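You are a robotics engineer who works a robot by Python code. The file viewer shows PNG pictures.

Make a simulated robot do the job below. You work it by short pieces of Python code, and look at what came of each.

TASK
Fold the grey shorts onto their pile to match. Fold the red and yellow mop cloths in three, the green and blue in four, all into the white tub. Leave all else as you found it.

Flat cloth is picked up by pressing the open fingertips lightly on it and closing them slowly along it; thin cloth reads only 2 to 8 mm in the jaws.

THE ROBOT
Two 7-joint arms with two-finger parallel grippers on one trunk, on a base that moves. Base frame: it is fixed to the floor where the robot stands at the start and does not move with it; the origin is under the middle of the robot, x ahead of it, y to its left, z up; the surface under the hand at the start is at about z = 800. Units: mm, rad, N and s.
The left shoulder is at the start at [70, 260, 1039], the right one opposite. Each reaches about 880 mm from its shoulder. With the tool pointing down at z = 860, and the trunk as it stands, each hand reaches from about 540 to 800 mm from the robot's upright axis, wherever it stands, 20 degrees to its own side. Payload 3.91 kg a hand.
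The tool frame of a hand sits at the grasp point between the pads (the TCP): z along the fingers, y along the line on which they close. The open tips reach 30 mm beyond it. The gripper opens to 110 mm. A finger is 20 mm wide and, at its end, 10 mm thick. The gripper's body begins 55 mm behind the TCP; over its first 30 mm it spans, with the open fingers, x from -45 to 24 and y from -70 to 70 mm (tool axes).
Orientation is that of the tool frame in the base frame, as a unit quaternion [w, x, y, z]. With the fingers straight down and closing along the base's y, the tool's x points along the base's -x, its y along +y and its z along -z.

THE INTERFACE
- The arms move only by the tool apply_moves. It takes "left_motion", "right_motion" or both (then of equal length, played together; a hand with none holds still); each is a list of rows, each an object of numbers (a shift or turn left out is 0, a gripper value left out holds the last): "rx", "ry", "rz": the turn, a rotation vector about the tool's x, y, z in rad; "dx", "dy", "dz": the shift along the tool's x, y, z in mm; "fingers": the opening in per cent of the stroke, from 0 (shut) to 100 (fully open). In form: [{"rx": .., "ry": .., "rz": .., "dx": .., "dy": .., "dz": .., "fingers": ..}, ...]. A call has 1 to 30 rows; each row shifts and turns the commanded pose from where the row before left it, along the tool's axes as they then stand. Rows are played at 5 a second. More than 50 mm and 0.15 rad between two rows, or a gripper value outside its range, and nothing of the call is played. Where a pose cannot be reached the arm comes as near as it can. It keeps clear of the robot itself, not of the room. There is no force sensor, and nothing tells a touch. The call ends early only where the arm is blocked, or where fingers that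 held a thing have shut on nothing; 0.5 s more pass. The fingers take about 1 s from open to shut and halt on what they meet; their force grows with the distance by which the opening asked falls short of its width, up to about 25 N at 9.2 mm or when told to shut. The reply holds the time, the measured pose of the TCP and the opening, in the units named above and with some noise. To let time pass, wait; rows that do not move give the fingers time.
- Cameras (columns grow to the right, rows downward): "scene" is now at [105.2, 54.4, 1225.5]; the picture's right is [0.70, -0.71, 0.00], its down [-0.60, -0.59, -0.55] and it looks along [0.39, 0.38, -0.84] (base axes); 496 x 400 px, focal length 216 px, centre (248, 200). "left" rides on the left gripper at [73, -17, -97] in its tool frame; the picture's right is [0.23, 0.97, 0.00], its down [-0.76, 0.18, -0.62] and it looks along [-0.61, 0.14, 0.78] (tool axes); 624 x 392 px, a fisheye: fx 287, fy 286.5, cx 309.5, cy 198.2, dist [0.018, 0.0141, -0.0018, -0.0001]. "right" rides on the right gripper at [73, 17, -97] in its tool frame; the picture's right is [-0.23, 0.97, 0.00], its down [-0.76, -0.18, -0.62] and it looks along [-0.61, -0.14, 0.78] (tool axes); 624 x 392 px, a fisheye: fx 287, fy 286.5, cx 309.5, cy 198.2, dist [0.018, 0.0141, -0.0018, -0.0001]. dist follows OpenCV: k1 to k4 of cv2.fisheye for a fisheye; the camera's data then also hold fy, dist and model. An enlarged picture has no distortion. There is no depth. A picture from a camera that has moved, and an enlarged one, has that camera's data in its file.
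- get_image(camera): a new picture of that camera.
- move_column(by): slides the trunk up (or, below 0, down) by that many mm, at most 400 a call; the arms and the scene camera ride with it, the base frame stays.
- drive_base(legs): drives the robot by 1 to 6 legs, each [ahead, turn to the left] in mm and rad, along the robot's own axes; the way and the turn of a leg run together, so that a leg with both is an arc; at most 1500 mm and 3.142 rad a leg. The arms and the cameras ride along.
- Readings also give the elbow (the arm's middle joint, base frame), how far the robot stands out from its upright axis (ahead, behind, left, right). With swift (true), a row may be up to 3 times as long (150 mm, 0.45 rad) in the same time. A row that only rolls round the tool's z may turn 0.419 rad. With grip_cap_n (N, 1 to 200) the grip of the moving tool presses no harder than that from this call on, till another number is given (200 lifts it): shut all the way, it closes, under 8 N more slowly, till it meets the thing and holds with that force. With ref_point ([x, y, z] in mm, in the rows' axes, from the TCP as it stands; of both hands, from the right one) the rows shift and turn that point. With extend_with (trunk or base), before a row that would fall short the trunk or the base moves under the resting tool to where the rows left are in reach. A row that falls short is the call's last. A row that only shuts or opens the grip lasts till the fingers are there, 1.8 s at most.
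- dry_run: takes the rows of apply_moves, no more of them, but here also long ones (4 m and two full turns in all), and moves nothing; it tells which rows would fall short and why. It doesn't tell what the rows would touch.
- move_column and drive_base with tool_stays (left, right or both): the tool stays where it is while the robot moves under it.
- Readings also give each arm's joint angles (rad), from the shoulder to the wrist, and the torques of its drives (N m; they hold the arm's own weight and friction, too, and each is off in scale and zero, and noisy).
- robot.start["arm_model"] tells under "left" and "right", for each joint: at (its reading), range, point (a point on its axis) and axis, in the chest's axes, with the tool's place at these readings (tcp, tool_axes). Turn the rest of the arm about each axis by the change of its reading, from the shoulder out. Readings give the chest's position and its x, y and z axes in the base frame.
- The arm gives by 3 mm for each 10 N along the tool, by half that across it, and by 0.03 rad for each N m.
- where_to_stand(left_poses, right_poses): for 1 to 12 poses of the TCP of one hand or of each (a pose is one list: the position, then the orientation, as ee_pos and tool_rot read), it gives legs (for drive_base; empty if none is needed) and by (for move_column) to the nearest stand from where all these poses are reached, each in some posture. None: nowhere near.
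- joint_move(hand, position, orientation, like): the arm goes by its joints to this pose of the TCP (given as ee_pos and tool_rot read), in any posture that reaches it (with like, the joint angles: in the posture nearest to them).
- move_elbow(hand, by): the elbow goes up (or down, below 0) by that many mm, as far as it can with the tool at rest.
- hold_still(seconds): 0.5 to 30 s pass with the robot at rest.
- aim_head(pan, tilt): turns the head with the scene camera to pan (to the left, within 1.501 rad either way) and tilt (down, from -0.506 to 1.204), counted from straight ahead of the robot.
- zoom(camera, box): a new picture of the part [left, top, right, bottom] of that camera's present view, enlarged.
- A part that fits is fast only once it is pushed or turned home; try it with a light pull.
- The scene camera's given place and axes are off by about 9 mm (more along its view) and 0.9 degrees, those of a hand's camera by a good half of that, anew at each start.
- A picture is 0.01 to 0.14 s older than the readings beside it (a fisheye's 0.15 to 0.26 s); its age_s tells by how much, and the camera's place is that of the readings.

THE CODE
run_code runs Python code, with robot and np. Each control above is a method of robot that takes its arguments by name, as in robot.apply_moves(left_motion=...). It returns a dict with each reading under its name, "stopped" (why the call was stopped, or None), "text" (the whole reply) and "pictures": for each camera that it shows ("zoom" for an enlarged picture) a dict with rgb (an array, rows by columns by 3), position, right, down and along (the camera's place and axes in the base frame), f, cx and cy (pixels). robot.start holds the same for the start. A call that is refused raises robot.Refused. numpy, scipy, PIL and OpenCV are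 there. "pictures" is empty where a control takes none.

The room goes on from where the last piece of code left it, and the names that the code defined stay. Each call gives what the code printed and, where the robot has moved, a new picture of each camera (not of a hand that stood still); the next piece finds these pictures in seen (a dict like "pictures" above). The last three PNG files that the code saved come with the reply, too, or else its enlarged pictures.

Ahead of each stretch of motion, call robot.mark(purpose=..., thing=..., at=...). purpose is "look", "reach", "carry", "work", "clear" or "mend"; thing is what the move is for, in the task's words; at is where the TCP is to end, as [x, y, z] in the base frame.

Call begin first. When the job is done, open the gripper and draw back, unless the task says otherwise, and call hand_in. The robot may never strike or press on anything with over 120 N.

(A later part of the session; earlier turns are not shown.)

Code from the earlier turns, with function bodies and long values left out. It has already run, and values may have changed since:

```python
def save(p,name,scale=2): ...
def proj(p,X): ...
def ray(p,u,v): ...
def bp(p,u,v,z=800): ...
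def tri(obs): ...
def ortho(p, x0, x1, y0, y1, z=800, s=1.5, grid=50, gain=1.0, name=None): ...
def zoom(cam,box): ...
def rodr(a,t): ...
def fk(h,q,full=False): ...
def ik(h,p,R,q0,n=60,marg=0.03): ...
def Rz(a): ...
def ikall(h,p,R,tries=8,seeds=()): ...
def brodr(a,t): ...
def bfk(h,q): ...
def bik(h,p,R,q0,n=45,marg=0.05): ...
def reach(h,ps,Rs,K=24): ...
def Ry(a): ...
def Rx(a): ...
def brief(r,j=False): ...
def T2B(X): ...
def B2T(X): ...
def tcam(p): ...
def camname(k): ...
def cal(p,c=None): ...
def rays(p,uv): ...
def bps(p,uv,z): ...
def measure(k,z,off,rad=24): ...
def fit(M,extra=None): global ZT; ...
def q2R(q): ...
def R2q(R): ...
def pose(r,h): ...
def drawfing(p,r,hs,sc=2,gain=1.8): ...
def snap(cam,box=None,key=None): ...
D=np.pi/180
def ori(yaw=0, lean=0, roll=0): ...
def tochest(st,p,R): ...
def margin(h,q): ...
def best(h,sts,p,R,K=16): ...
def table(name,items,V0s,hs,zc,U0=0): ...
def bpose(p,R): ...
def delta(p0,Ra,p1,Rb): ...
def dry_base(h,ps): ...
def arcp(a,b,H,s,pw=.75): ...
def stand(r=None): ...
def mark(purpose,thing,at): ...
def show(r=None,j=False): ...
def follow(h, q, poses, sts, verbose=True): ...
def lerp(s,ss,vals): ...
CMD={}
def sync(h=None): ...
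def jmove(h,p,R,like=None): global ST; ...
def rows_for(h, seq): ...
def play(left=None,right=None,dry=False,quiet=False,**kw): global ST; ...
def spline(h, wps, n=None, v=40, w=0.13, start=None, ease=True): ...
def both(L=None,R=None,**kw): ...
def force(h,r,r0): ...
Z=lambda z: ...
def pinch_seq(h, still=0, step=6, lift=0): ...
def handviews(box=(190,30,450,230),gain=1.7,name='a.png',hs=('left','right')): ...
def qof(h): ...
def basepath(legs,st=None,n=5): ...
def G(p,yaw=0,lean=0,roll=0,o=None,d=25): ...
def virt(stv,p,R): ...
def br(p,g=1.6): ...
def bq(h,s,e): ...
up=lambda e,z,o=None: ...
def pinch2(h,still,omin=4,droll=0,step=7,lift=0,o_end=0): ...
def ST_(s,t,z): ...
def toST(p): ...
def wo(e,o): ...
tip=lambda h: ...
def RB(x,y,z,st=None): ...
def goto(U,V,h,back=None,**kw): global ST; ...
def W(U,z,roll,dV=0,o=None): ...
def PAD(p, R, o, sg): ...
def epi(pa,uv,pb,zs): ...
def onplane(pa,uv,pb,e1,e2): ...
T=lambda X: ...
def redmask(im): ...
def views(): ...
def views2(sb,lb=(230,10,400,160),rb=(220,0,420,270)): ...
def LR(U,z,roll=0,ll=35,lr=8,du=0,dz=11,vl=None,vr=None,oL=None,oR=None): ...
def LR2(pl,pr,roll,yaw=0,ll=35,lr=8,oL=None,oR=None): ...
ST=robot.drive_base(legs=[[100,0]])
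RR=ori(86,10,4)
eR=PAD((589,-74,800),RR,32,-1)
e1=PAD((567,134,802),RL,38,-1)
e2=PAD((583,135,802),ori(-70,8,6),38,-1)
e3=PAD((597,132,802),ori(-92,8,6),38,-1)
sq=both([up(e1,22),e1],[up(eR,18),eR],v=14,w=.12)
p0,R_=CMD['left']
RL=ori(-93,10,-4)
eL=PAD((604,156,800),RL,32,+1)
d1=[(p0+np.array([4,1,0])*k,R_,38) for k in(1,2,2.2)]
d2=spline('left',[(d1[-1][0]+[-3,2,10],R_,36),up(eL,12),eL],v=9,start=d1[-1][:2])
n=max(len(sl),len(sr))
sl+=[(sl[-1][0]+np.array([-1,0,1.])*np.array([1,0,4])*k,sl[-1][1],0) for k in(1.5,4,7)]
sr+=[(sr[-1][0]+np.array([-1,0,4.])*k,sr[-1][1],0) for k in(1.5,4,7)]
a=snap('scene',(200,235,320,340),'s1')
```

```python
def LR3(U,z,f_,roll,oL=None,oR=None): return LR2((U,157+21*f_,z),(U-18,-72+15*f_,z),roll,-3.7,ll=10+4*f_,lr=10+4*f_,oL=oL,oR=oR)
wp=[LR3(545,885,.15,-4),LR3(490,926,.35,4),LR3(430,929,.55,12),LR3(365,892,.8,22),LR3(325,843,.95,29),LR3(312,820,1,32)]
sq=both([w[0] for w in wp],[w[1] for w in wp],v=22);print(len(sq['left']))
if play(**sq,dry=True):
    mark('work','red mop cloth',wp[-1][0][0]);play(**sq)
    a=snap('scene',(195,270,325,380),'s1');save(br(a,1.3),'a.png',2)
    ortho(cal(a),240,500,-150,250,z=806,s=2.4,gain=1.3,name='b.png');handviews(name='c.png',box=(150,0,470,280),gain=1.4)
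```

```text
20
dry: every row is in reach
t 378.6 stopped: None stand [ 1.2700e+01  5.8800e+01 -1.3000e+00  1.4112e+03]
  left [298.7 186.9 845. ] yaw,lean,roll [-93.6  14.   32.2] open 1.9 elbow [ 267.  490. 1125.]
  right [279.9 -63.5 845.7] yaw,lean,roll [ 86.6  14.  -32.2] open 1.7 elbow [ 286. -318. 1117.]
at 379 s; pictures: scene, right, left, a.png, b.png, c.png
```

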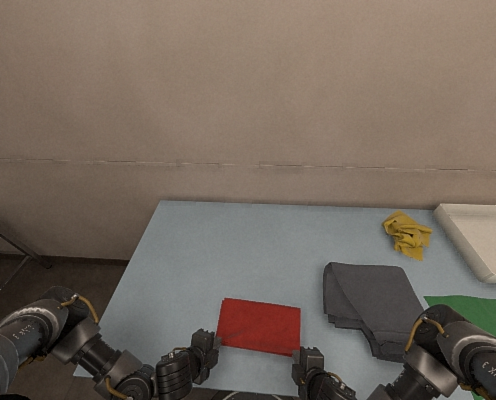

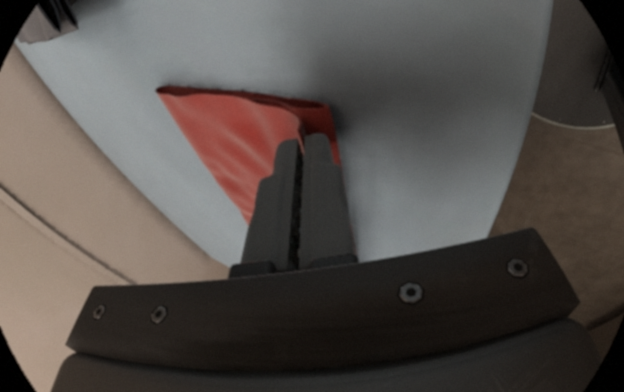

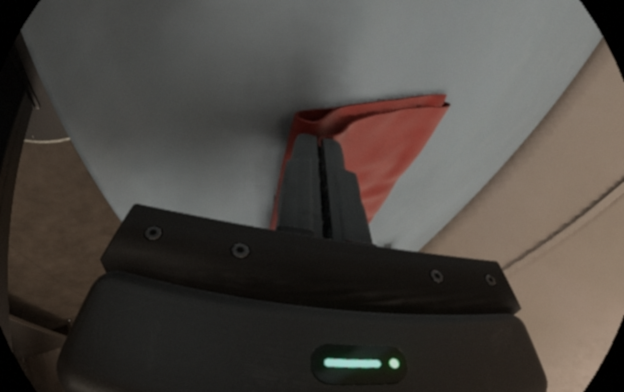

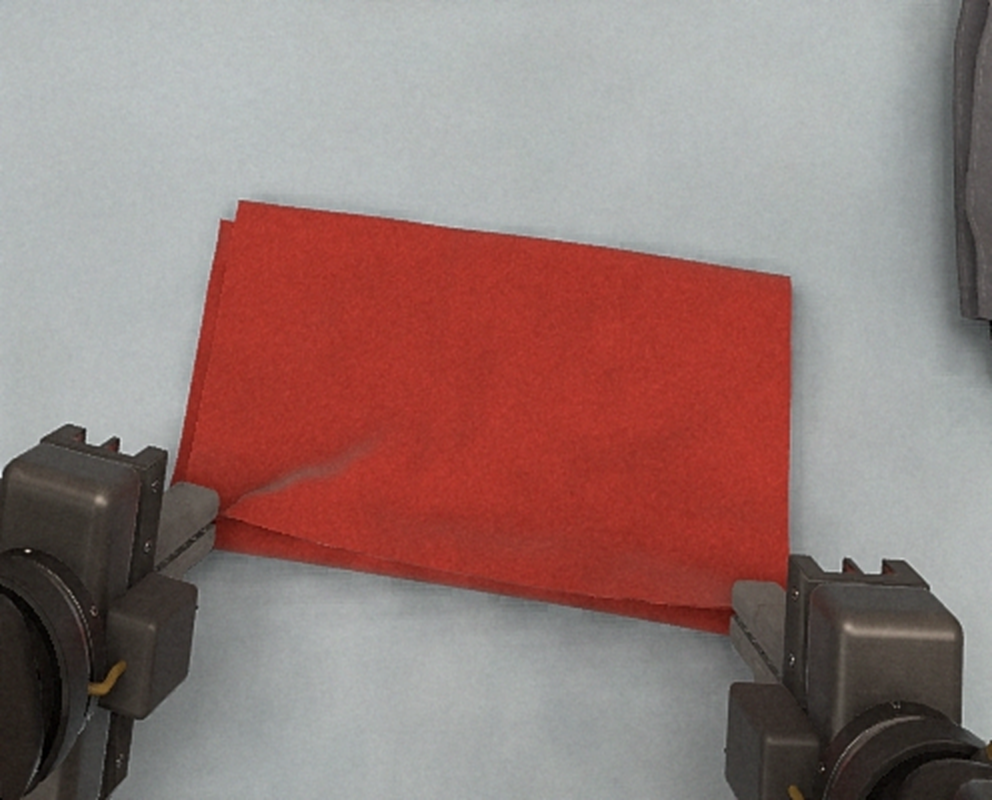

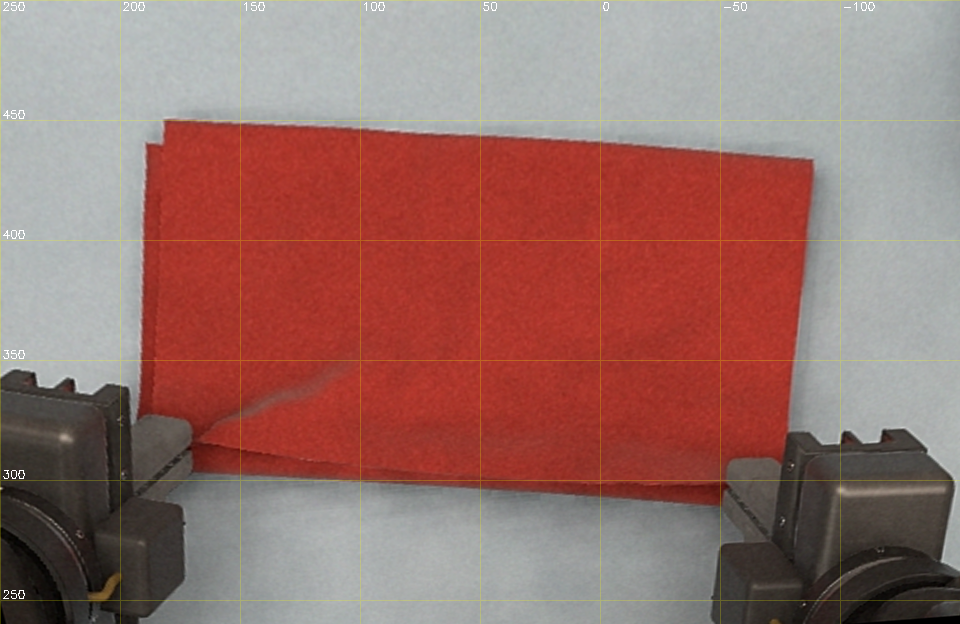

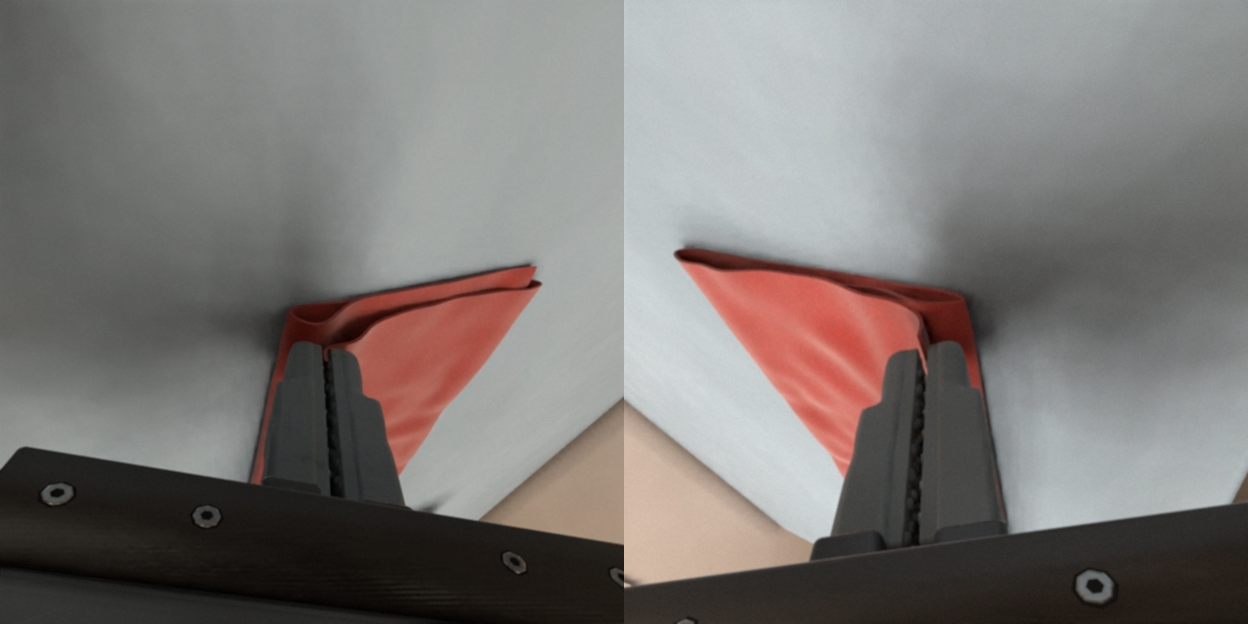

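```python
tl,tr=tip('left'),tip('right')
w0=LR2(tl+[-4,2,-1],tr+[-3,0,-1],32,-3.7,ll=14,lr=14)
a1=both([w0[0]],[w0[1]],n=2)
sq={h:a1[h]+[(a1[h][-1][0],a1[h][-1][1],o) for o in(10,18,18)] for h in a1}
mark('clear','red mop cloth',w0[0][0]);play(**sq,quiet=True)
wp=[LR2(tl+[-16,2,6],tr+[-15,0,6],28,-3.7,ll=14,lr=14,oL=26,oR=26),LR2((314,168,845),(299,-52,845),6,-3.7,ll=10,lr=10,oL=42,oR=42)]
sq=both([w[0] for w in wp],[w[1] for w in wp],v=12,w=.11);mark('reach','red mop cloth',wp[-1][0][0]);play(**sq)
c=snap('left',(180,10,480,260),'l1');b=snap('right',(140,10,440,260),'r1')
i1=ortho(cal(c),260,470,100,220,z=806,s=3,grid=10,gain=1.6);i2=ortho(cal(b),260,470,-110,10,z=806,s=3,grid=10,gain=1.5)
save(np.concatenate([i1,i2],1),'a.png',1);save(np.concatenate([br(c,1.4),br(b,1.4)],1),'b.png',1)
```

```text
t 383.4 stopped: None stand [ 1.2600e+01  5.8000e+01 -1.3000e+00  1.4121e+03]
  left [312.7 173.7 874.9] yaw,lean,roll [-93.8  10.1   6. ] open 40.8 elbow [ 327.  466. 1158.]
  right [297.8 -57.1 874.8] yaw,lean,roll [86.4 10.  -6.1] open 42.2 elbow [ 275. -348. 1123.]
at 383 s; pictures: scene, right, left, a.png, b.png
```

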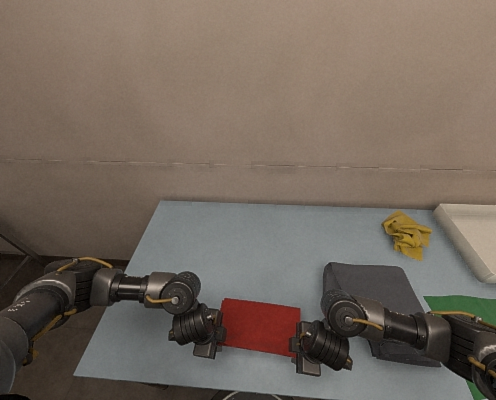

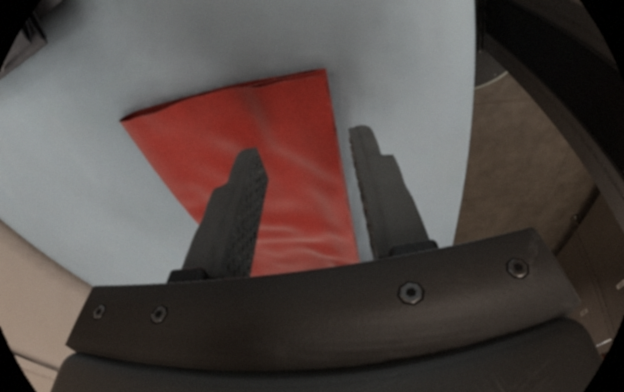

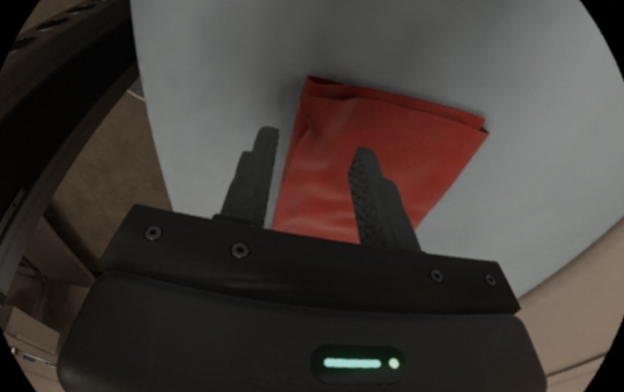

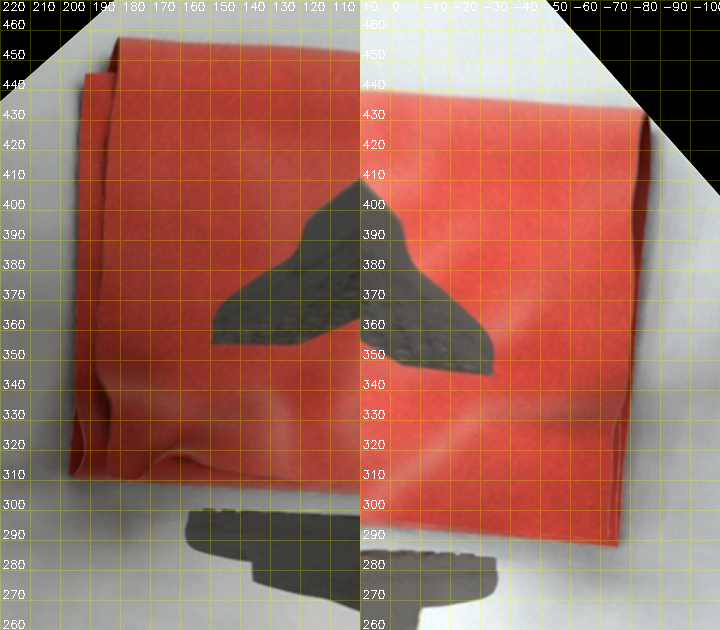

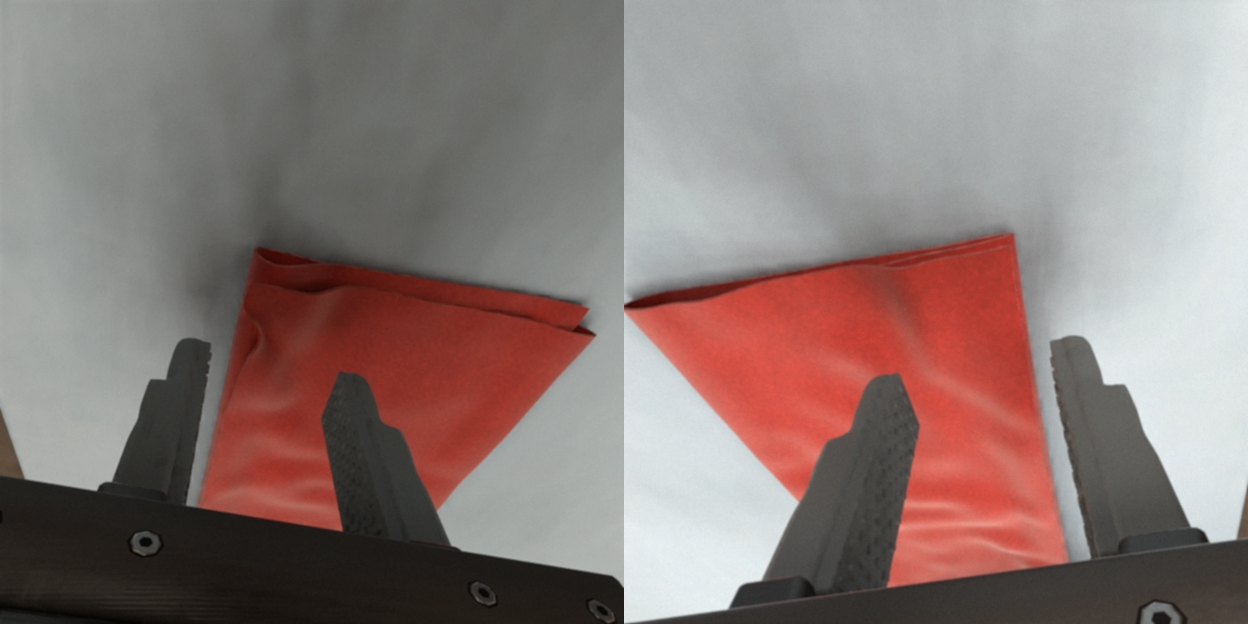

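```python
eL=PAD((301,160,801),ori(-93.7,10,3),42,-1);eR=PAD((283,-45,801),ori(86.3,10,-3),42,+1)
sq=both([up(eL,14),eL],[up(eR,14),eR],v=14)
mark('reach','red mop cloth',eL[0]);play(**sq)
sl=pinch2('left',+1,omin=7,droll=5,step=6);sr=pinch2('right',-1,omin=7,droll=-5,step=6)
n=max(len(sl),len(sr));sl+=[sl[-1]]*(n-len(sl));sr+=[sr[-1]]*(n-len(sr))
sl+=[(sl[-1][0]+np.array([1,0,4.])*k,sl[-1][1],0) for k in(1.5,4,8)];sr+=[(sr[-1][0]+np.array([1,0,4.])*k,sr[-1][1],0) for k in(1.5,4,8)]
play(left=sl,right=sr);handviews(name='c.png',box=(220,30,420,220),gain=1.5)
```

```text
t 384.9 stopped: None stand [ 1.0900e+01  5.8000e+01 -1.3000e+00  1.4117e+03]
  left [322.2 164.4 835.3] yaw,lean,roll [-94.   10.2   3.3] open 40.8 elbow [ 320.  455. 1145.]
  right [303.9 -51.1 832.4] yaw,lean,roll [86.4  9.8 -3.3] open 42.5 elbow [ 269. -344. 1117.]
t 388.2 stopped: None stand [ 1.2800e+01  5.8200e+01 -1.4000e+00  1.4113e+03]
  left [345.  163.2 863.9] yaw,lean,roll [-93.9  10.    8.1] open 9.4 elbow [ 329.  459. 1155.]
  right [327.6 -52.  863.9] yaw,lean,roll [86.5 10.  -8.2] open 4.1 elbow [ 281. -346. 1126.]
at 388 s; pictures: scene, right, left, c.png
```

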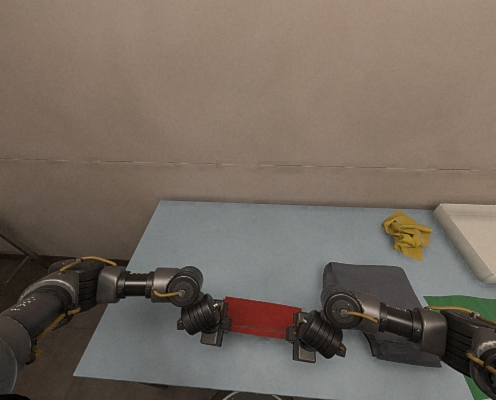

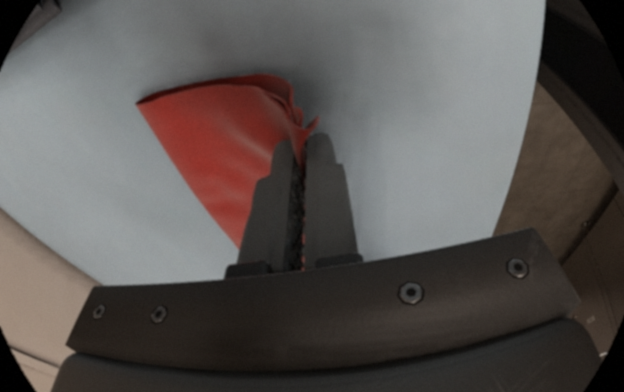

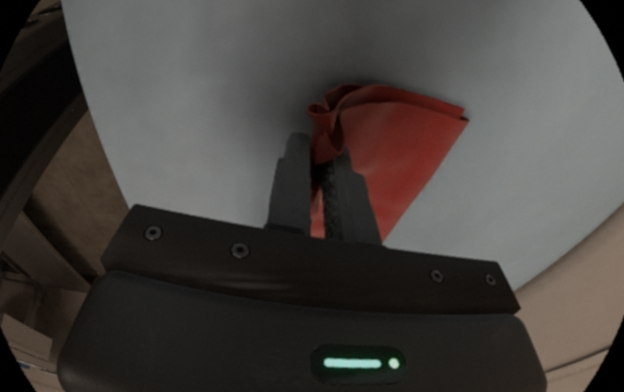

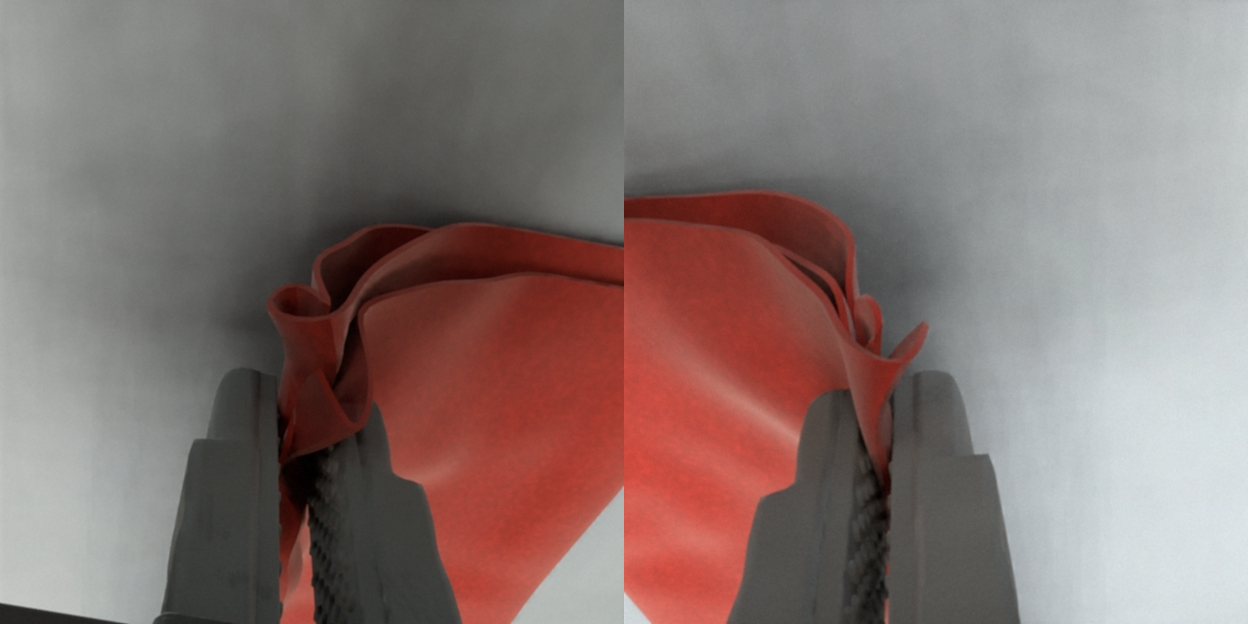

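```python
tl,tr=tip('left'),tip('right');print(tl,tr)
wp=[LR2(tl+[35,0,60],tr+[40,0,60],8,-3,ll=12,lr=12),LR2((420,160,960),(412,-49,960),8,-2,ll=14,lr=14),LR2((470,152,1065),(466,-58,1065),8,-1.3,ll=16,lr=16)]
sq=both([w[0] for w in wp],[w[1] for w in wp],v=26)
if play(**sq,dry=True):
    mark('carry','red mop cloth',(770,-935,850));play(**sq)
    a=snap('scene',(185,225,335,345),'s1');save(br(a,1.4),'a.png',2);handviews(name='c.png',box=(190,0,450,230),gain=1.5)
```

```text
[347.39103152 157.51736336 834.09905508] [329.39103152 -47.48263664 834.09905508]
dry: every row is in reach
t 391.4 stopped: None stand [ 1.2300e+01  5.8300e+01 -1.3000e+00  1.4114e+03]
  left [ 467.3  159.8 1094.8] yaw,lean,roll [-91.3  16.2   8.3] open 9.4 elbow [ 434.  468. 1366.]
  right [ 463.8  -64.4 1095.4] yaw,lean,roll [88.8 16.1 -7.9] open 4.1 elbow [ 415. -371. 1373.]
at 392 s; pictures: scene, right, left, a.png, c.png
```

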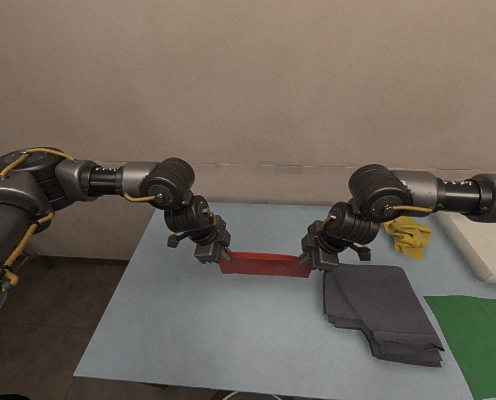

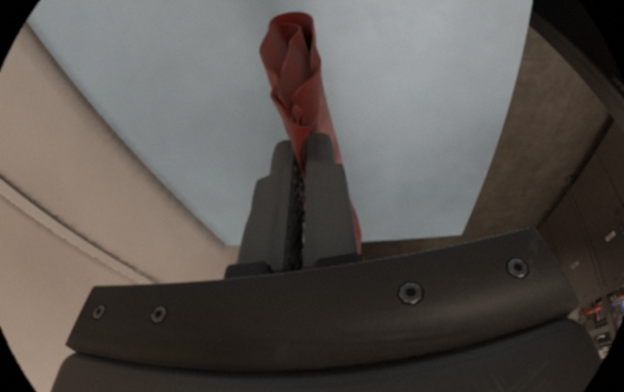

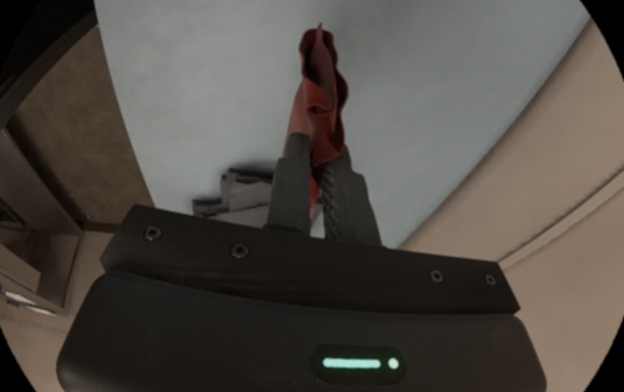

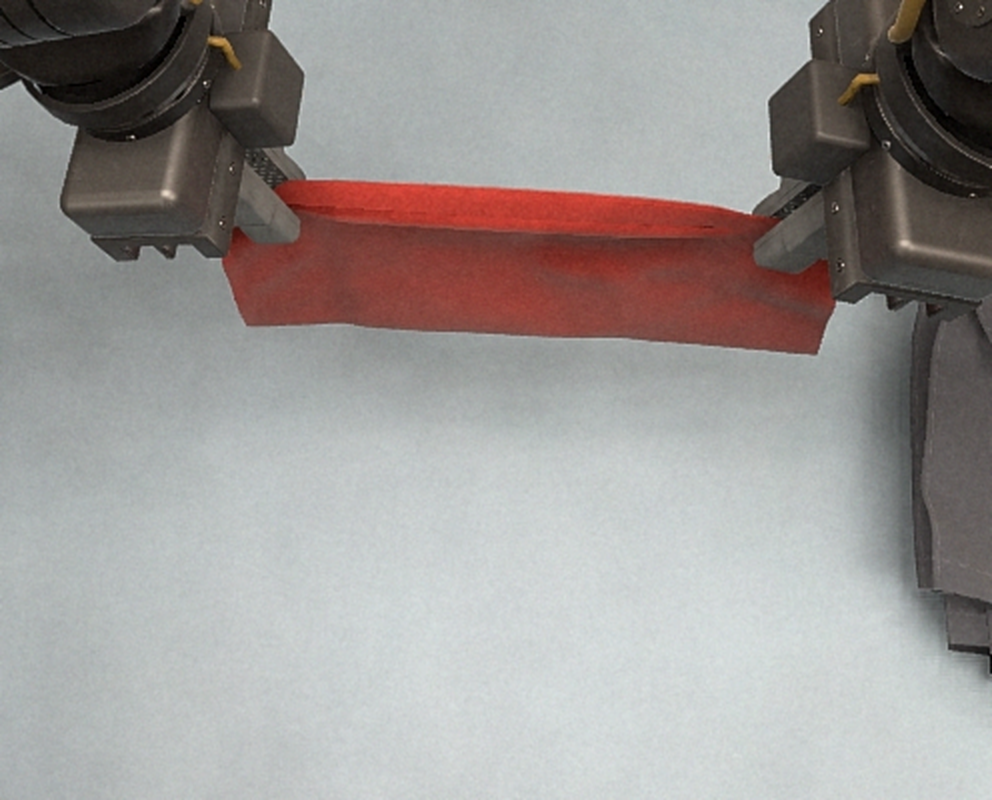

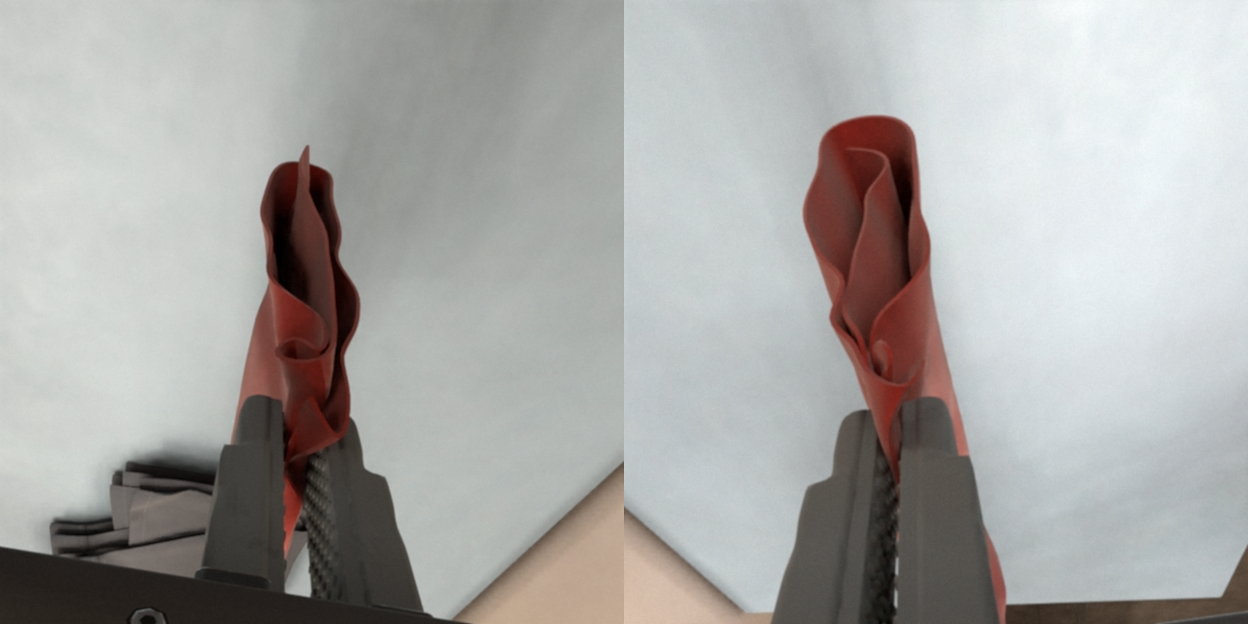

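```python
def totub(U=160,V=-800,h=-12):
    global ST
    st=stand();r=(U-st[0])/(np.sin(h*D)+1);dV=r*np.cos(h*D)
    legs=[[0.,float((-90-st[2])*D)],[float(st[1]-V-dV),0.],[float(r*(90+h)*D),float((90+h)*D)]];print(legs)
    ST=robot.drive_base(legs=legs);print(ST['text'][:200]);ST=robot.hold_still(seconds=.8);sync();show()
mark('carry','red mop cloth',(770,-935,850));totub()
a=snap('scene',None,'s0');ortho(cal(a),200,1000,-1250,-450,z=803,s=1.2,gain=1.0,name='b.png')
```

```text
[[0.0, -1.5472683395546647], [675.886009452435, 0.0], [253.8745210652354, 1.361356816555577]]
clock: 403.0
left_ee_pos: [852.1, -536.7, 1094.9]
left_tool_rot: [0.152, 0.664, 0.731, -0.039]
left_opening: 4.1
left_joint angles: [1.445, 0.517, -1.635, 2.098, -1.225, -0.293, 1.494]
left_joint torq
t 404.1 stopped: None stand [ 201.7 -790.5   -9.7 1411.4]
  left [ 666.9 -755.5 1095.6] yaw,lean,roll [-99.7  16.1   8.3] open 4.1 elbow [ 678. -447. 1367.]
  right [ 630.4 -977.6 1095.4] yaw,lean,roll [80.4 16.  -7.8] open 4.1 elbow [  538. -1273.  1373.]
at 404 s; pictures: scene, right, left, b.png
```

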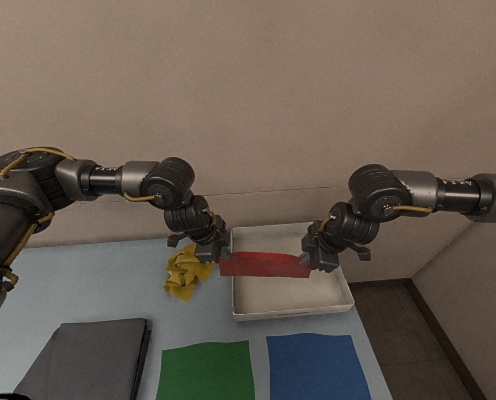

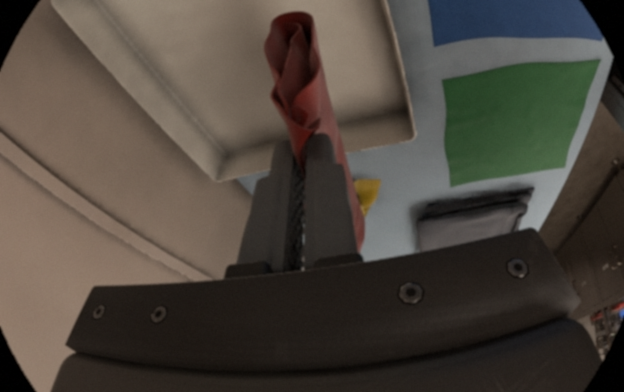

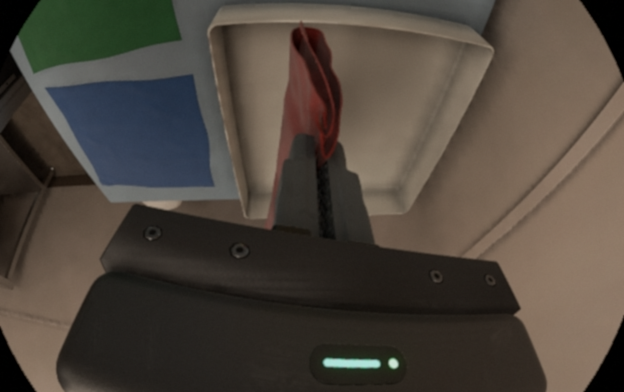

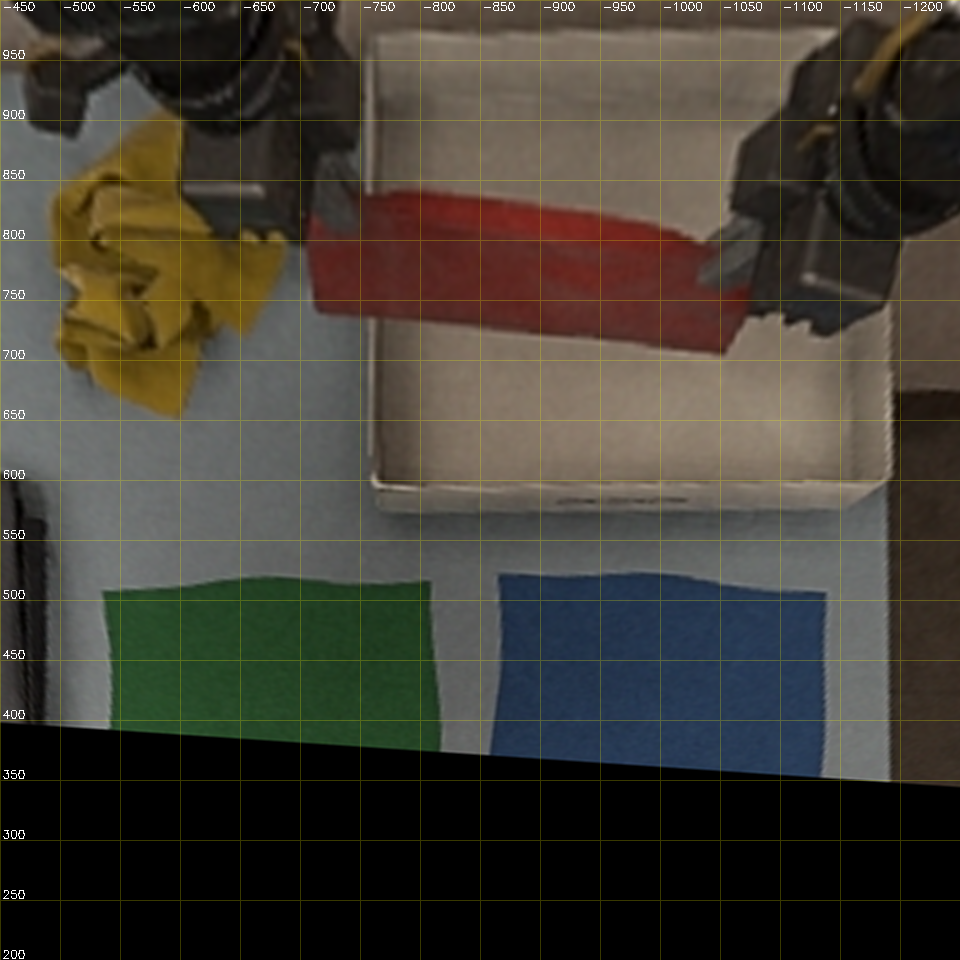

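```python
c=snap('left',None,'l0');b=snap('right',None,'r0')
i1=ortho(cal(c),540,980,-1230,-720,z=805,s=1.3,gain=1.5);i2=ortho(cal(b),540,980,-1230,-720,z=805,s=1.3,gain=1.5)
save(np.concatenate([i1,i2],1),'a.png',1)
i1=ortho(cal(c),540,980,-1230,-720,z=863,s=1.3,gain=1.5);i2=ortho(cal(b),540,980,-1230,-720,z=863,s=1.3,gain=1.5)
save(np.concatenate([i1,i2],1),'b.png',1)
handviews(name='c.png',box=(220,0,420,200),gain=1.6)
```

```text
at 404 s; pictures: a.png, b.png, c.png
```

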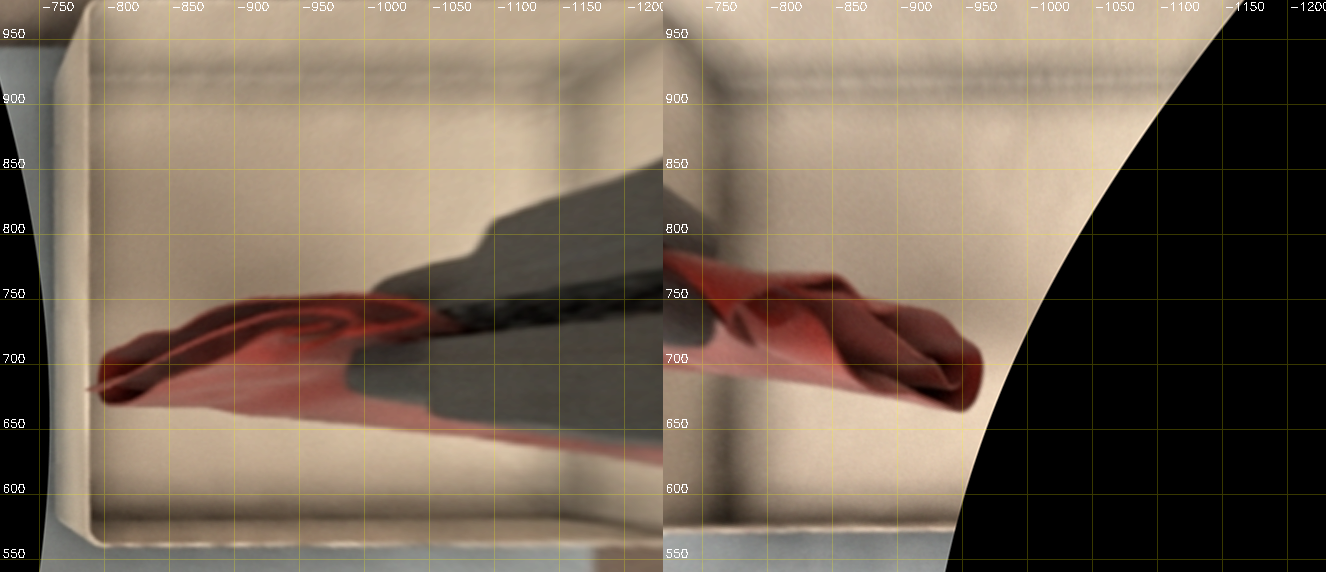

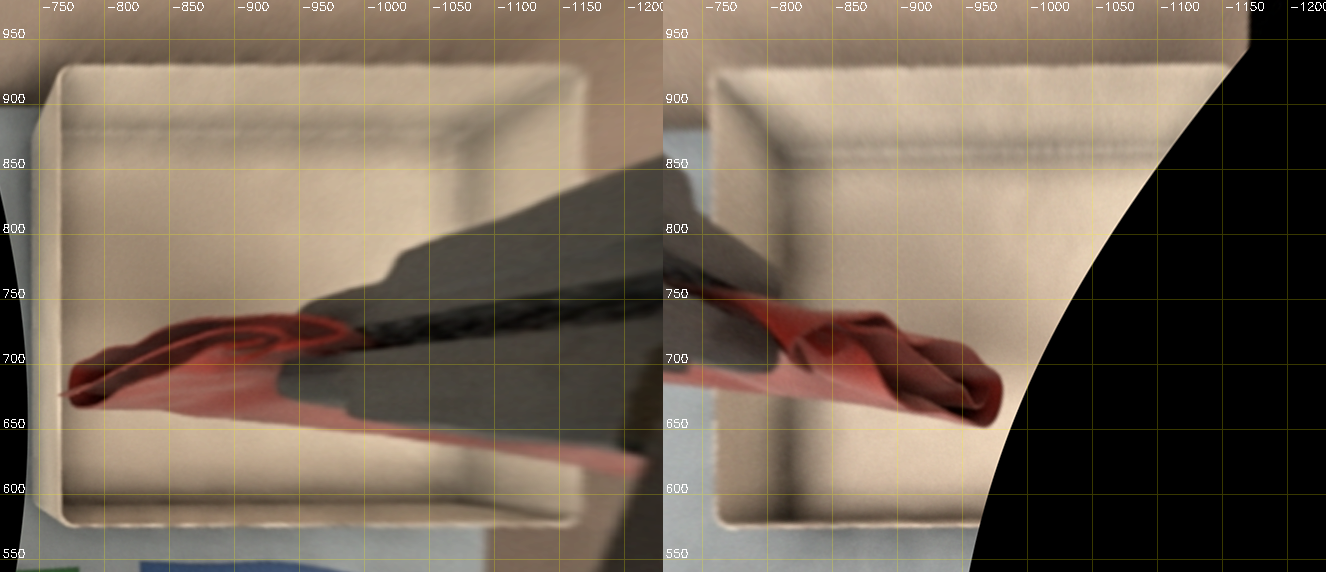

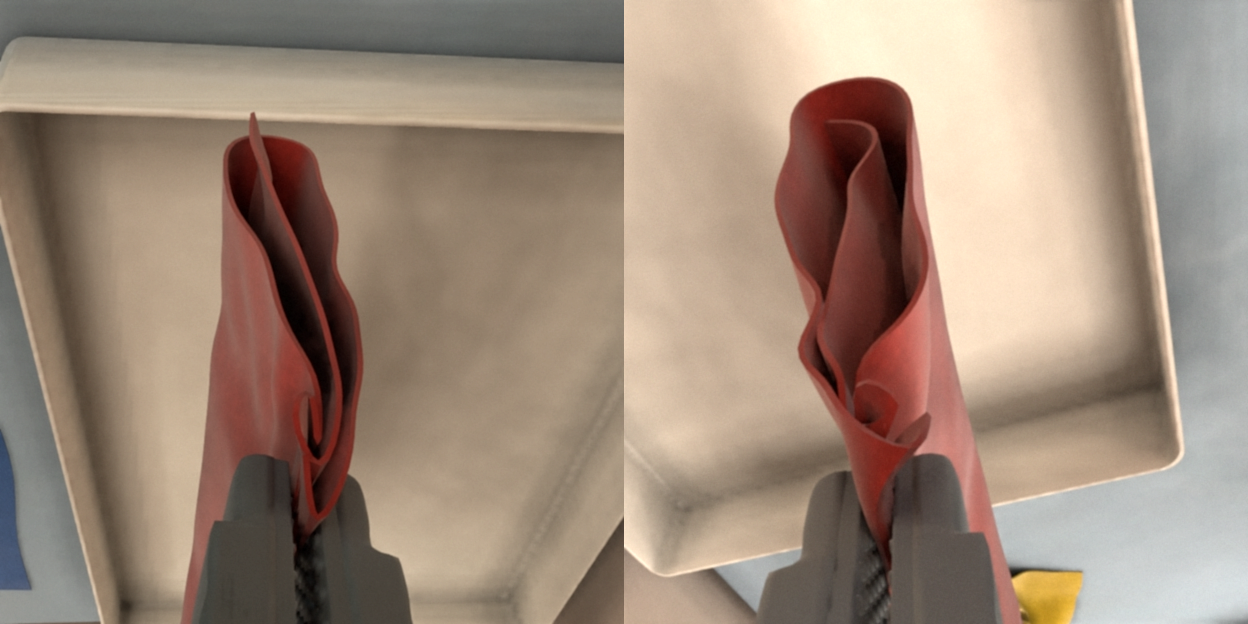

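```python
def LRt(U,z,roll,vl=-840,sp=209,ln=14,oL=None,oR=None): return LR2((U,vl,z),(U,vl-sp,z),roll,0,ll=ln,lr=ln,oL=oL,oR=oR)
wp=[LRt(800,1030,20,vl=-820),LRt(880,970,27),LRt(889,925,27),LRt(858,893,20),LRt(820,850,12),LRt(795,814,6,ln=10)]
sq=both([w[0] for w in wp],[w[1] for w in wp],v=20);print(len(sq['left']))
if play(**sq,dry=True):
    mark('carry','red mop cloth',wp[-1][0][0]);play(**sq)
    a=snap('scene',(215,205,365,325),'s1');save(br(a,1.2),'a.png',2);handviews(name='c.png',box=(170,10,470,260),gain=1.3)
```

```text
27
dry: every row is in reach
t 410.4 stopped: None stand [ 201.3 -790.7   -9.7 1411.4]
  left [ 790.9 -834.7  843.7] yaw,lean,roll [-89.9  10.2   6.1] open 4.1 elbow [ 632. -634. 1225.]
  right [  791.5 -1054.    842.9] yaw,lean,roll [89.9 10.3 -6.2] open 4.1 elbow [  557. -1097.  1229.]
at 410 s; pictures: scene, right, left, a.png, c.png
```

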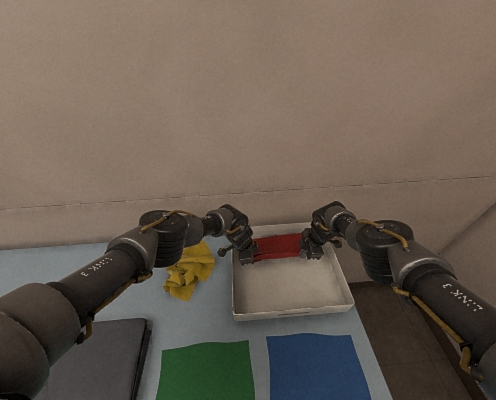

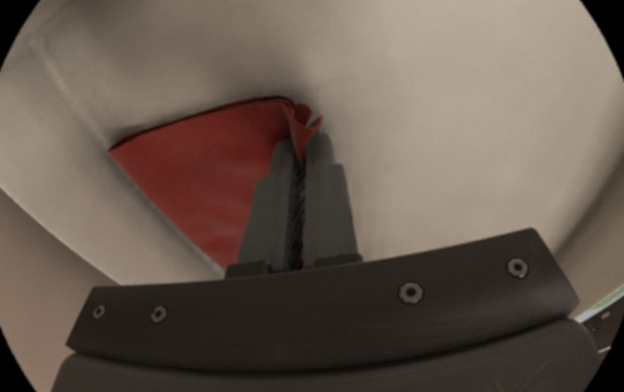

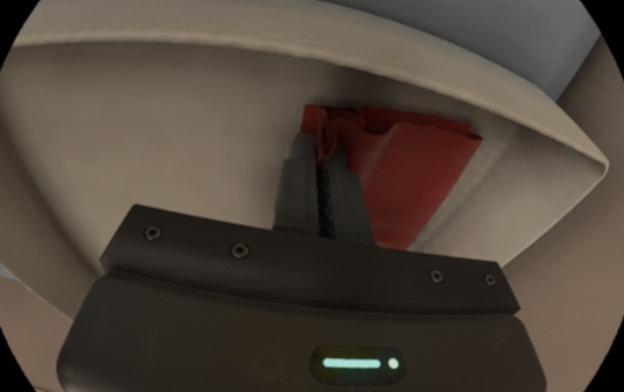

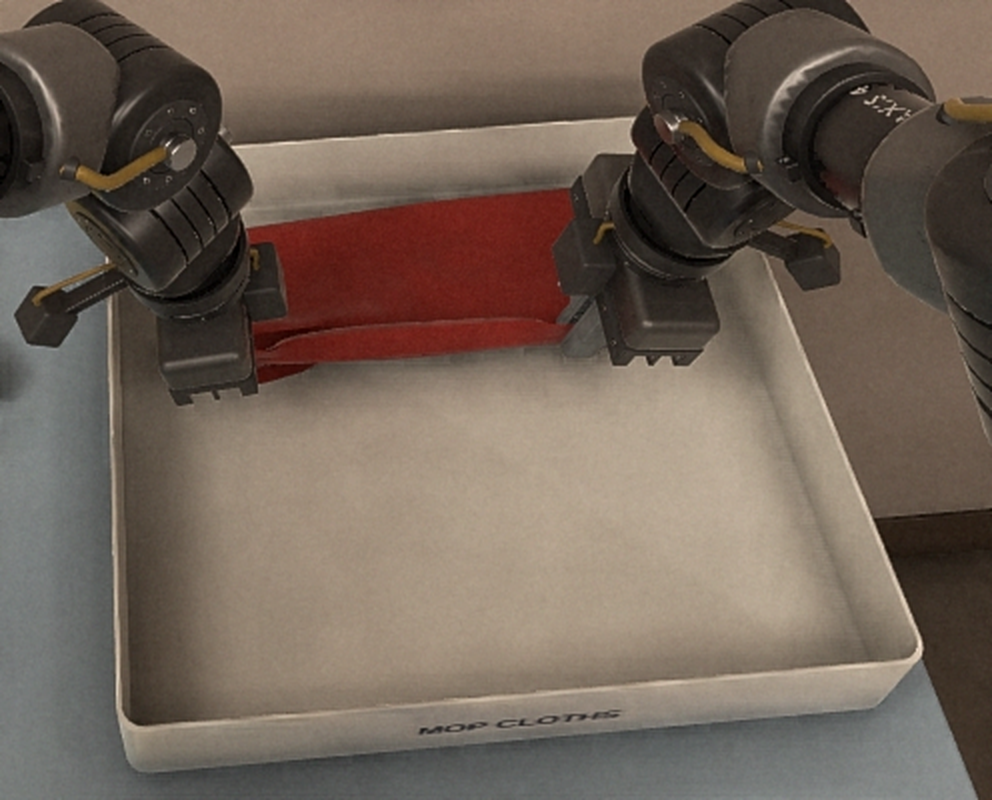

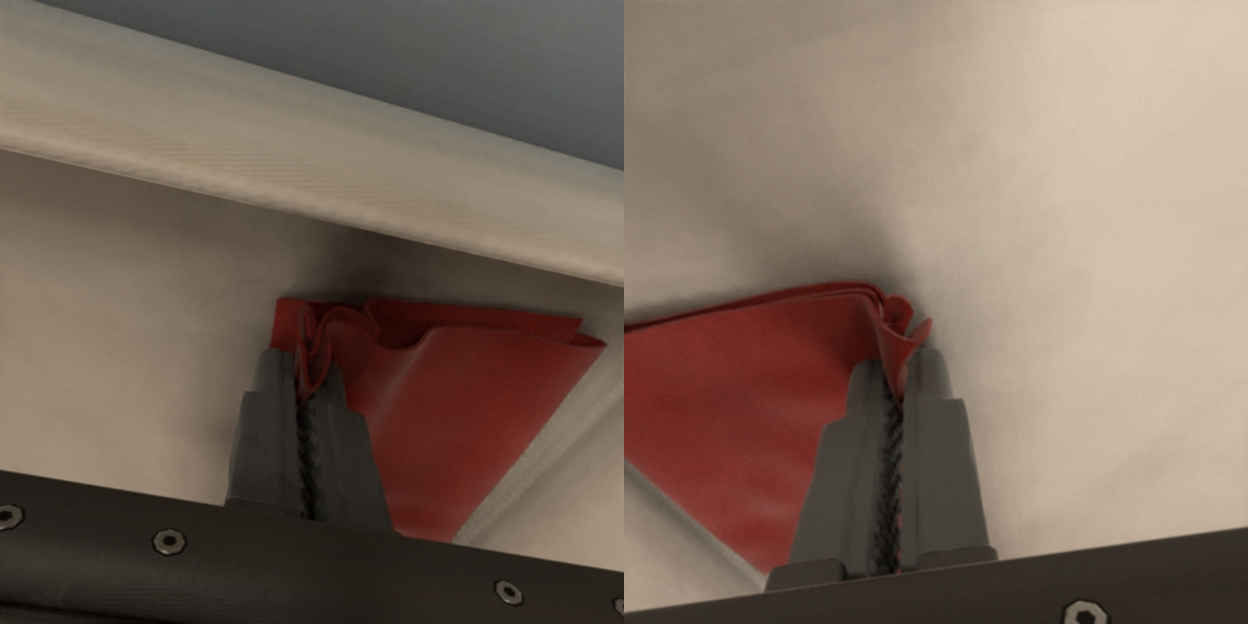

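```python
wp=[LR2((778,-840,820),(786,-1049,818),8,0,ll=10,lr=10),LR2((764,-839,816),(774,-1049,815),8,2,ll=10,lr=10)]
sq=both([w[0] for w in wp],[w[1] for w in wp],v=7);play(**sq)
a=snap('scene',(215,205,365,325),'s1');ortho(cal(a),700,950,-1150,-750,z=808,s=2.4,gain=1.3,name='b.png');handviews(name='c.png',box=(200,40,440,240),gain=1.5)
```

```text
t 412.4 stopped: None stand [ 201.4 -790.7   -9.7 1411.4]
  left [ 759.4 -834.5  845. ] yaw,lean,roll [-87.9  10.3   8. ] open 4.1 elbow [ 636. -600. 1218.]
  right [  770.3 -1054.1   844.5] yaw,lean,roll [92.  10.1 -8.1] open 4.1 elbow [  547. -1159.  1235.]
at 412 s; pictures: scene, right, left, b.png, c.png
```

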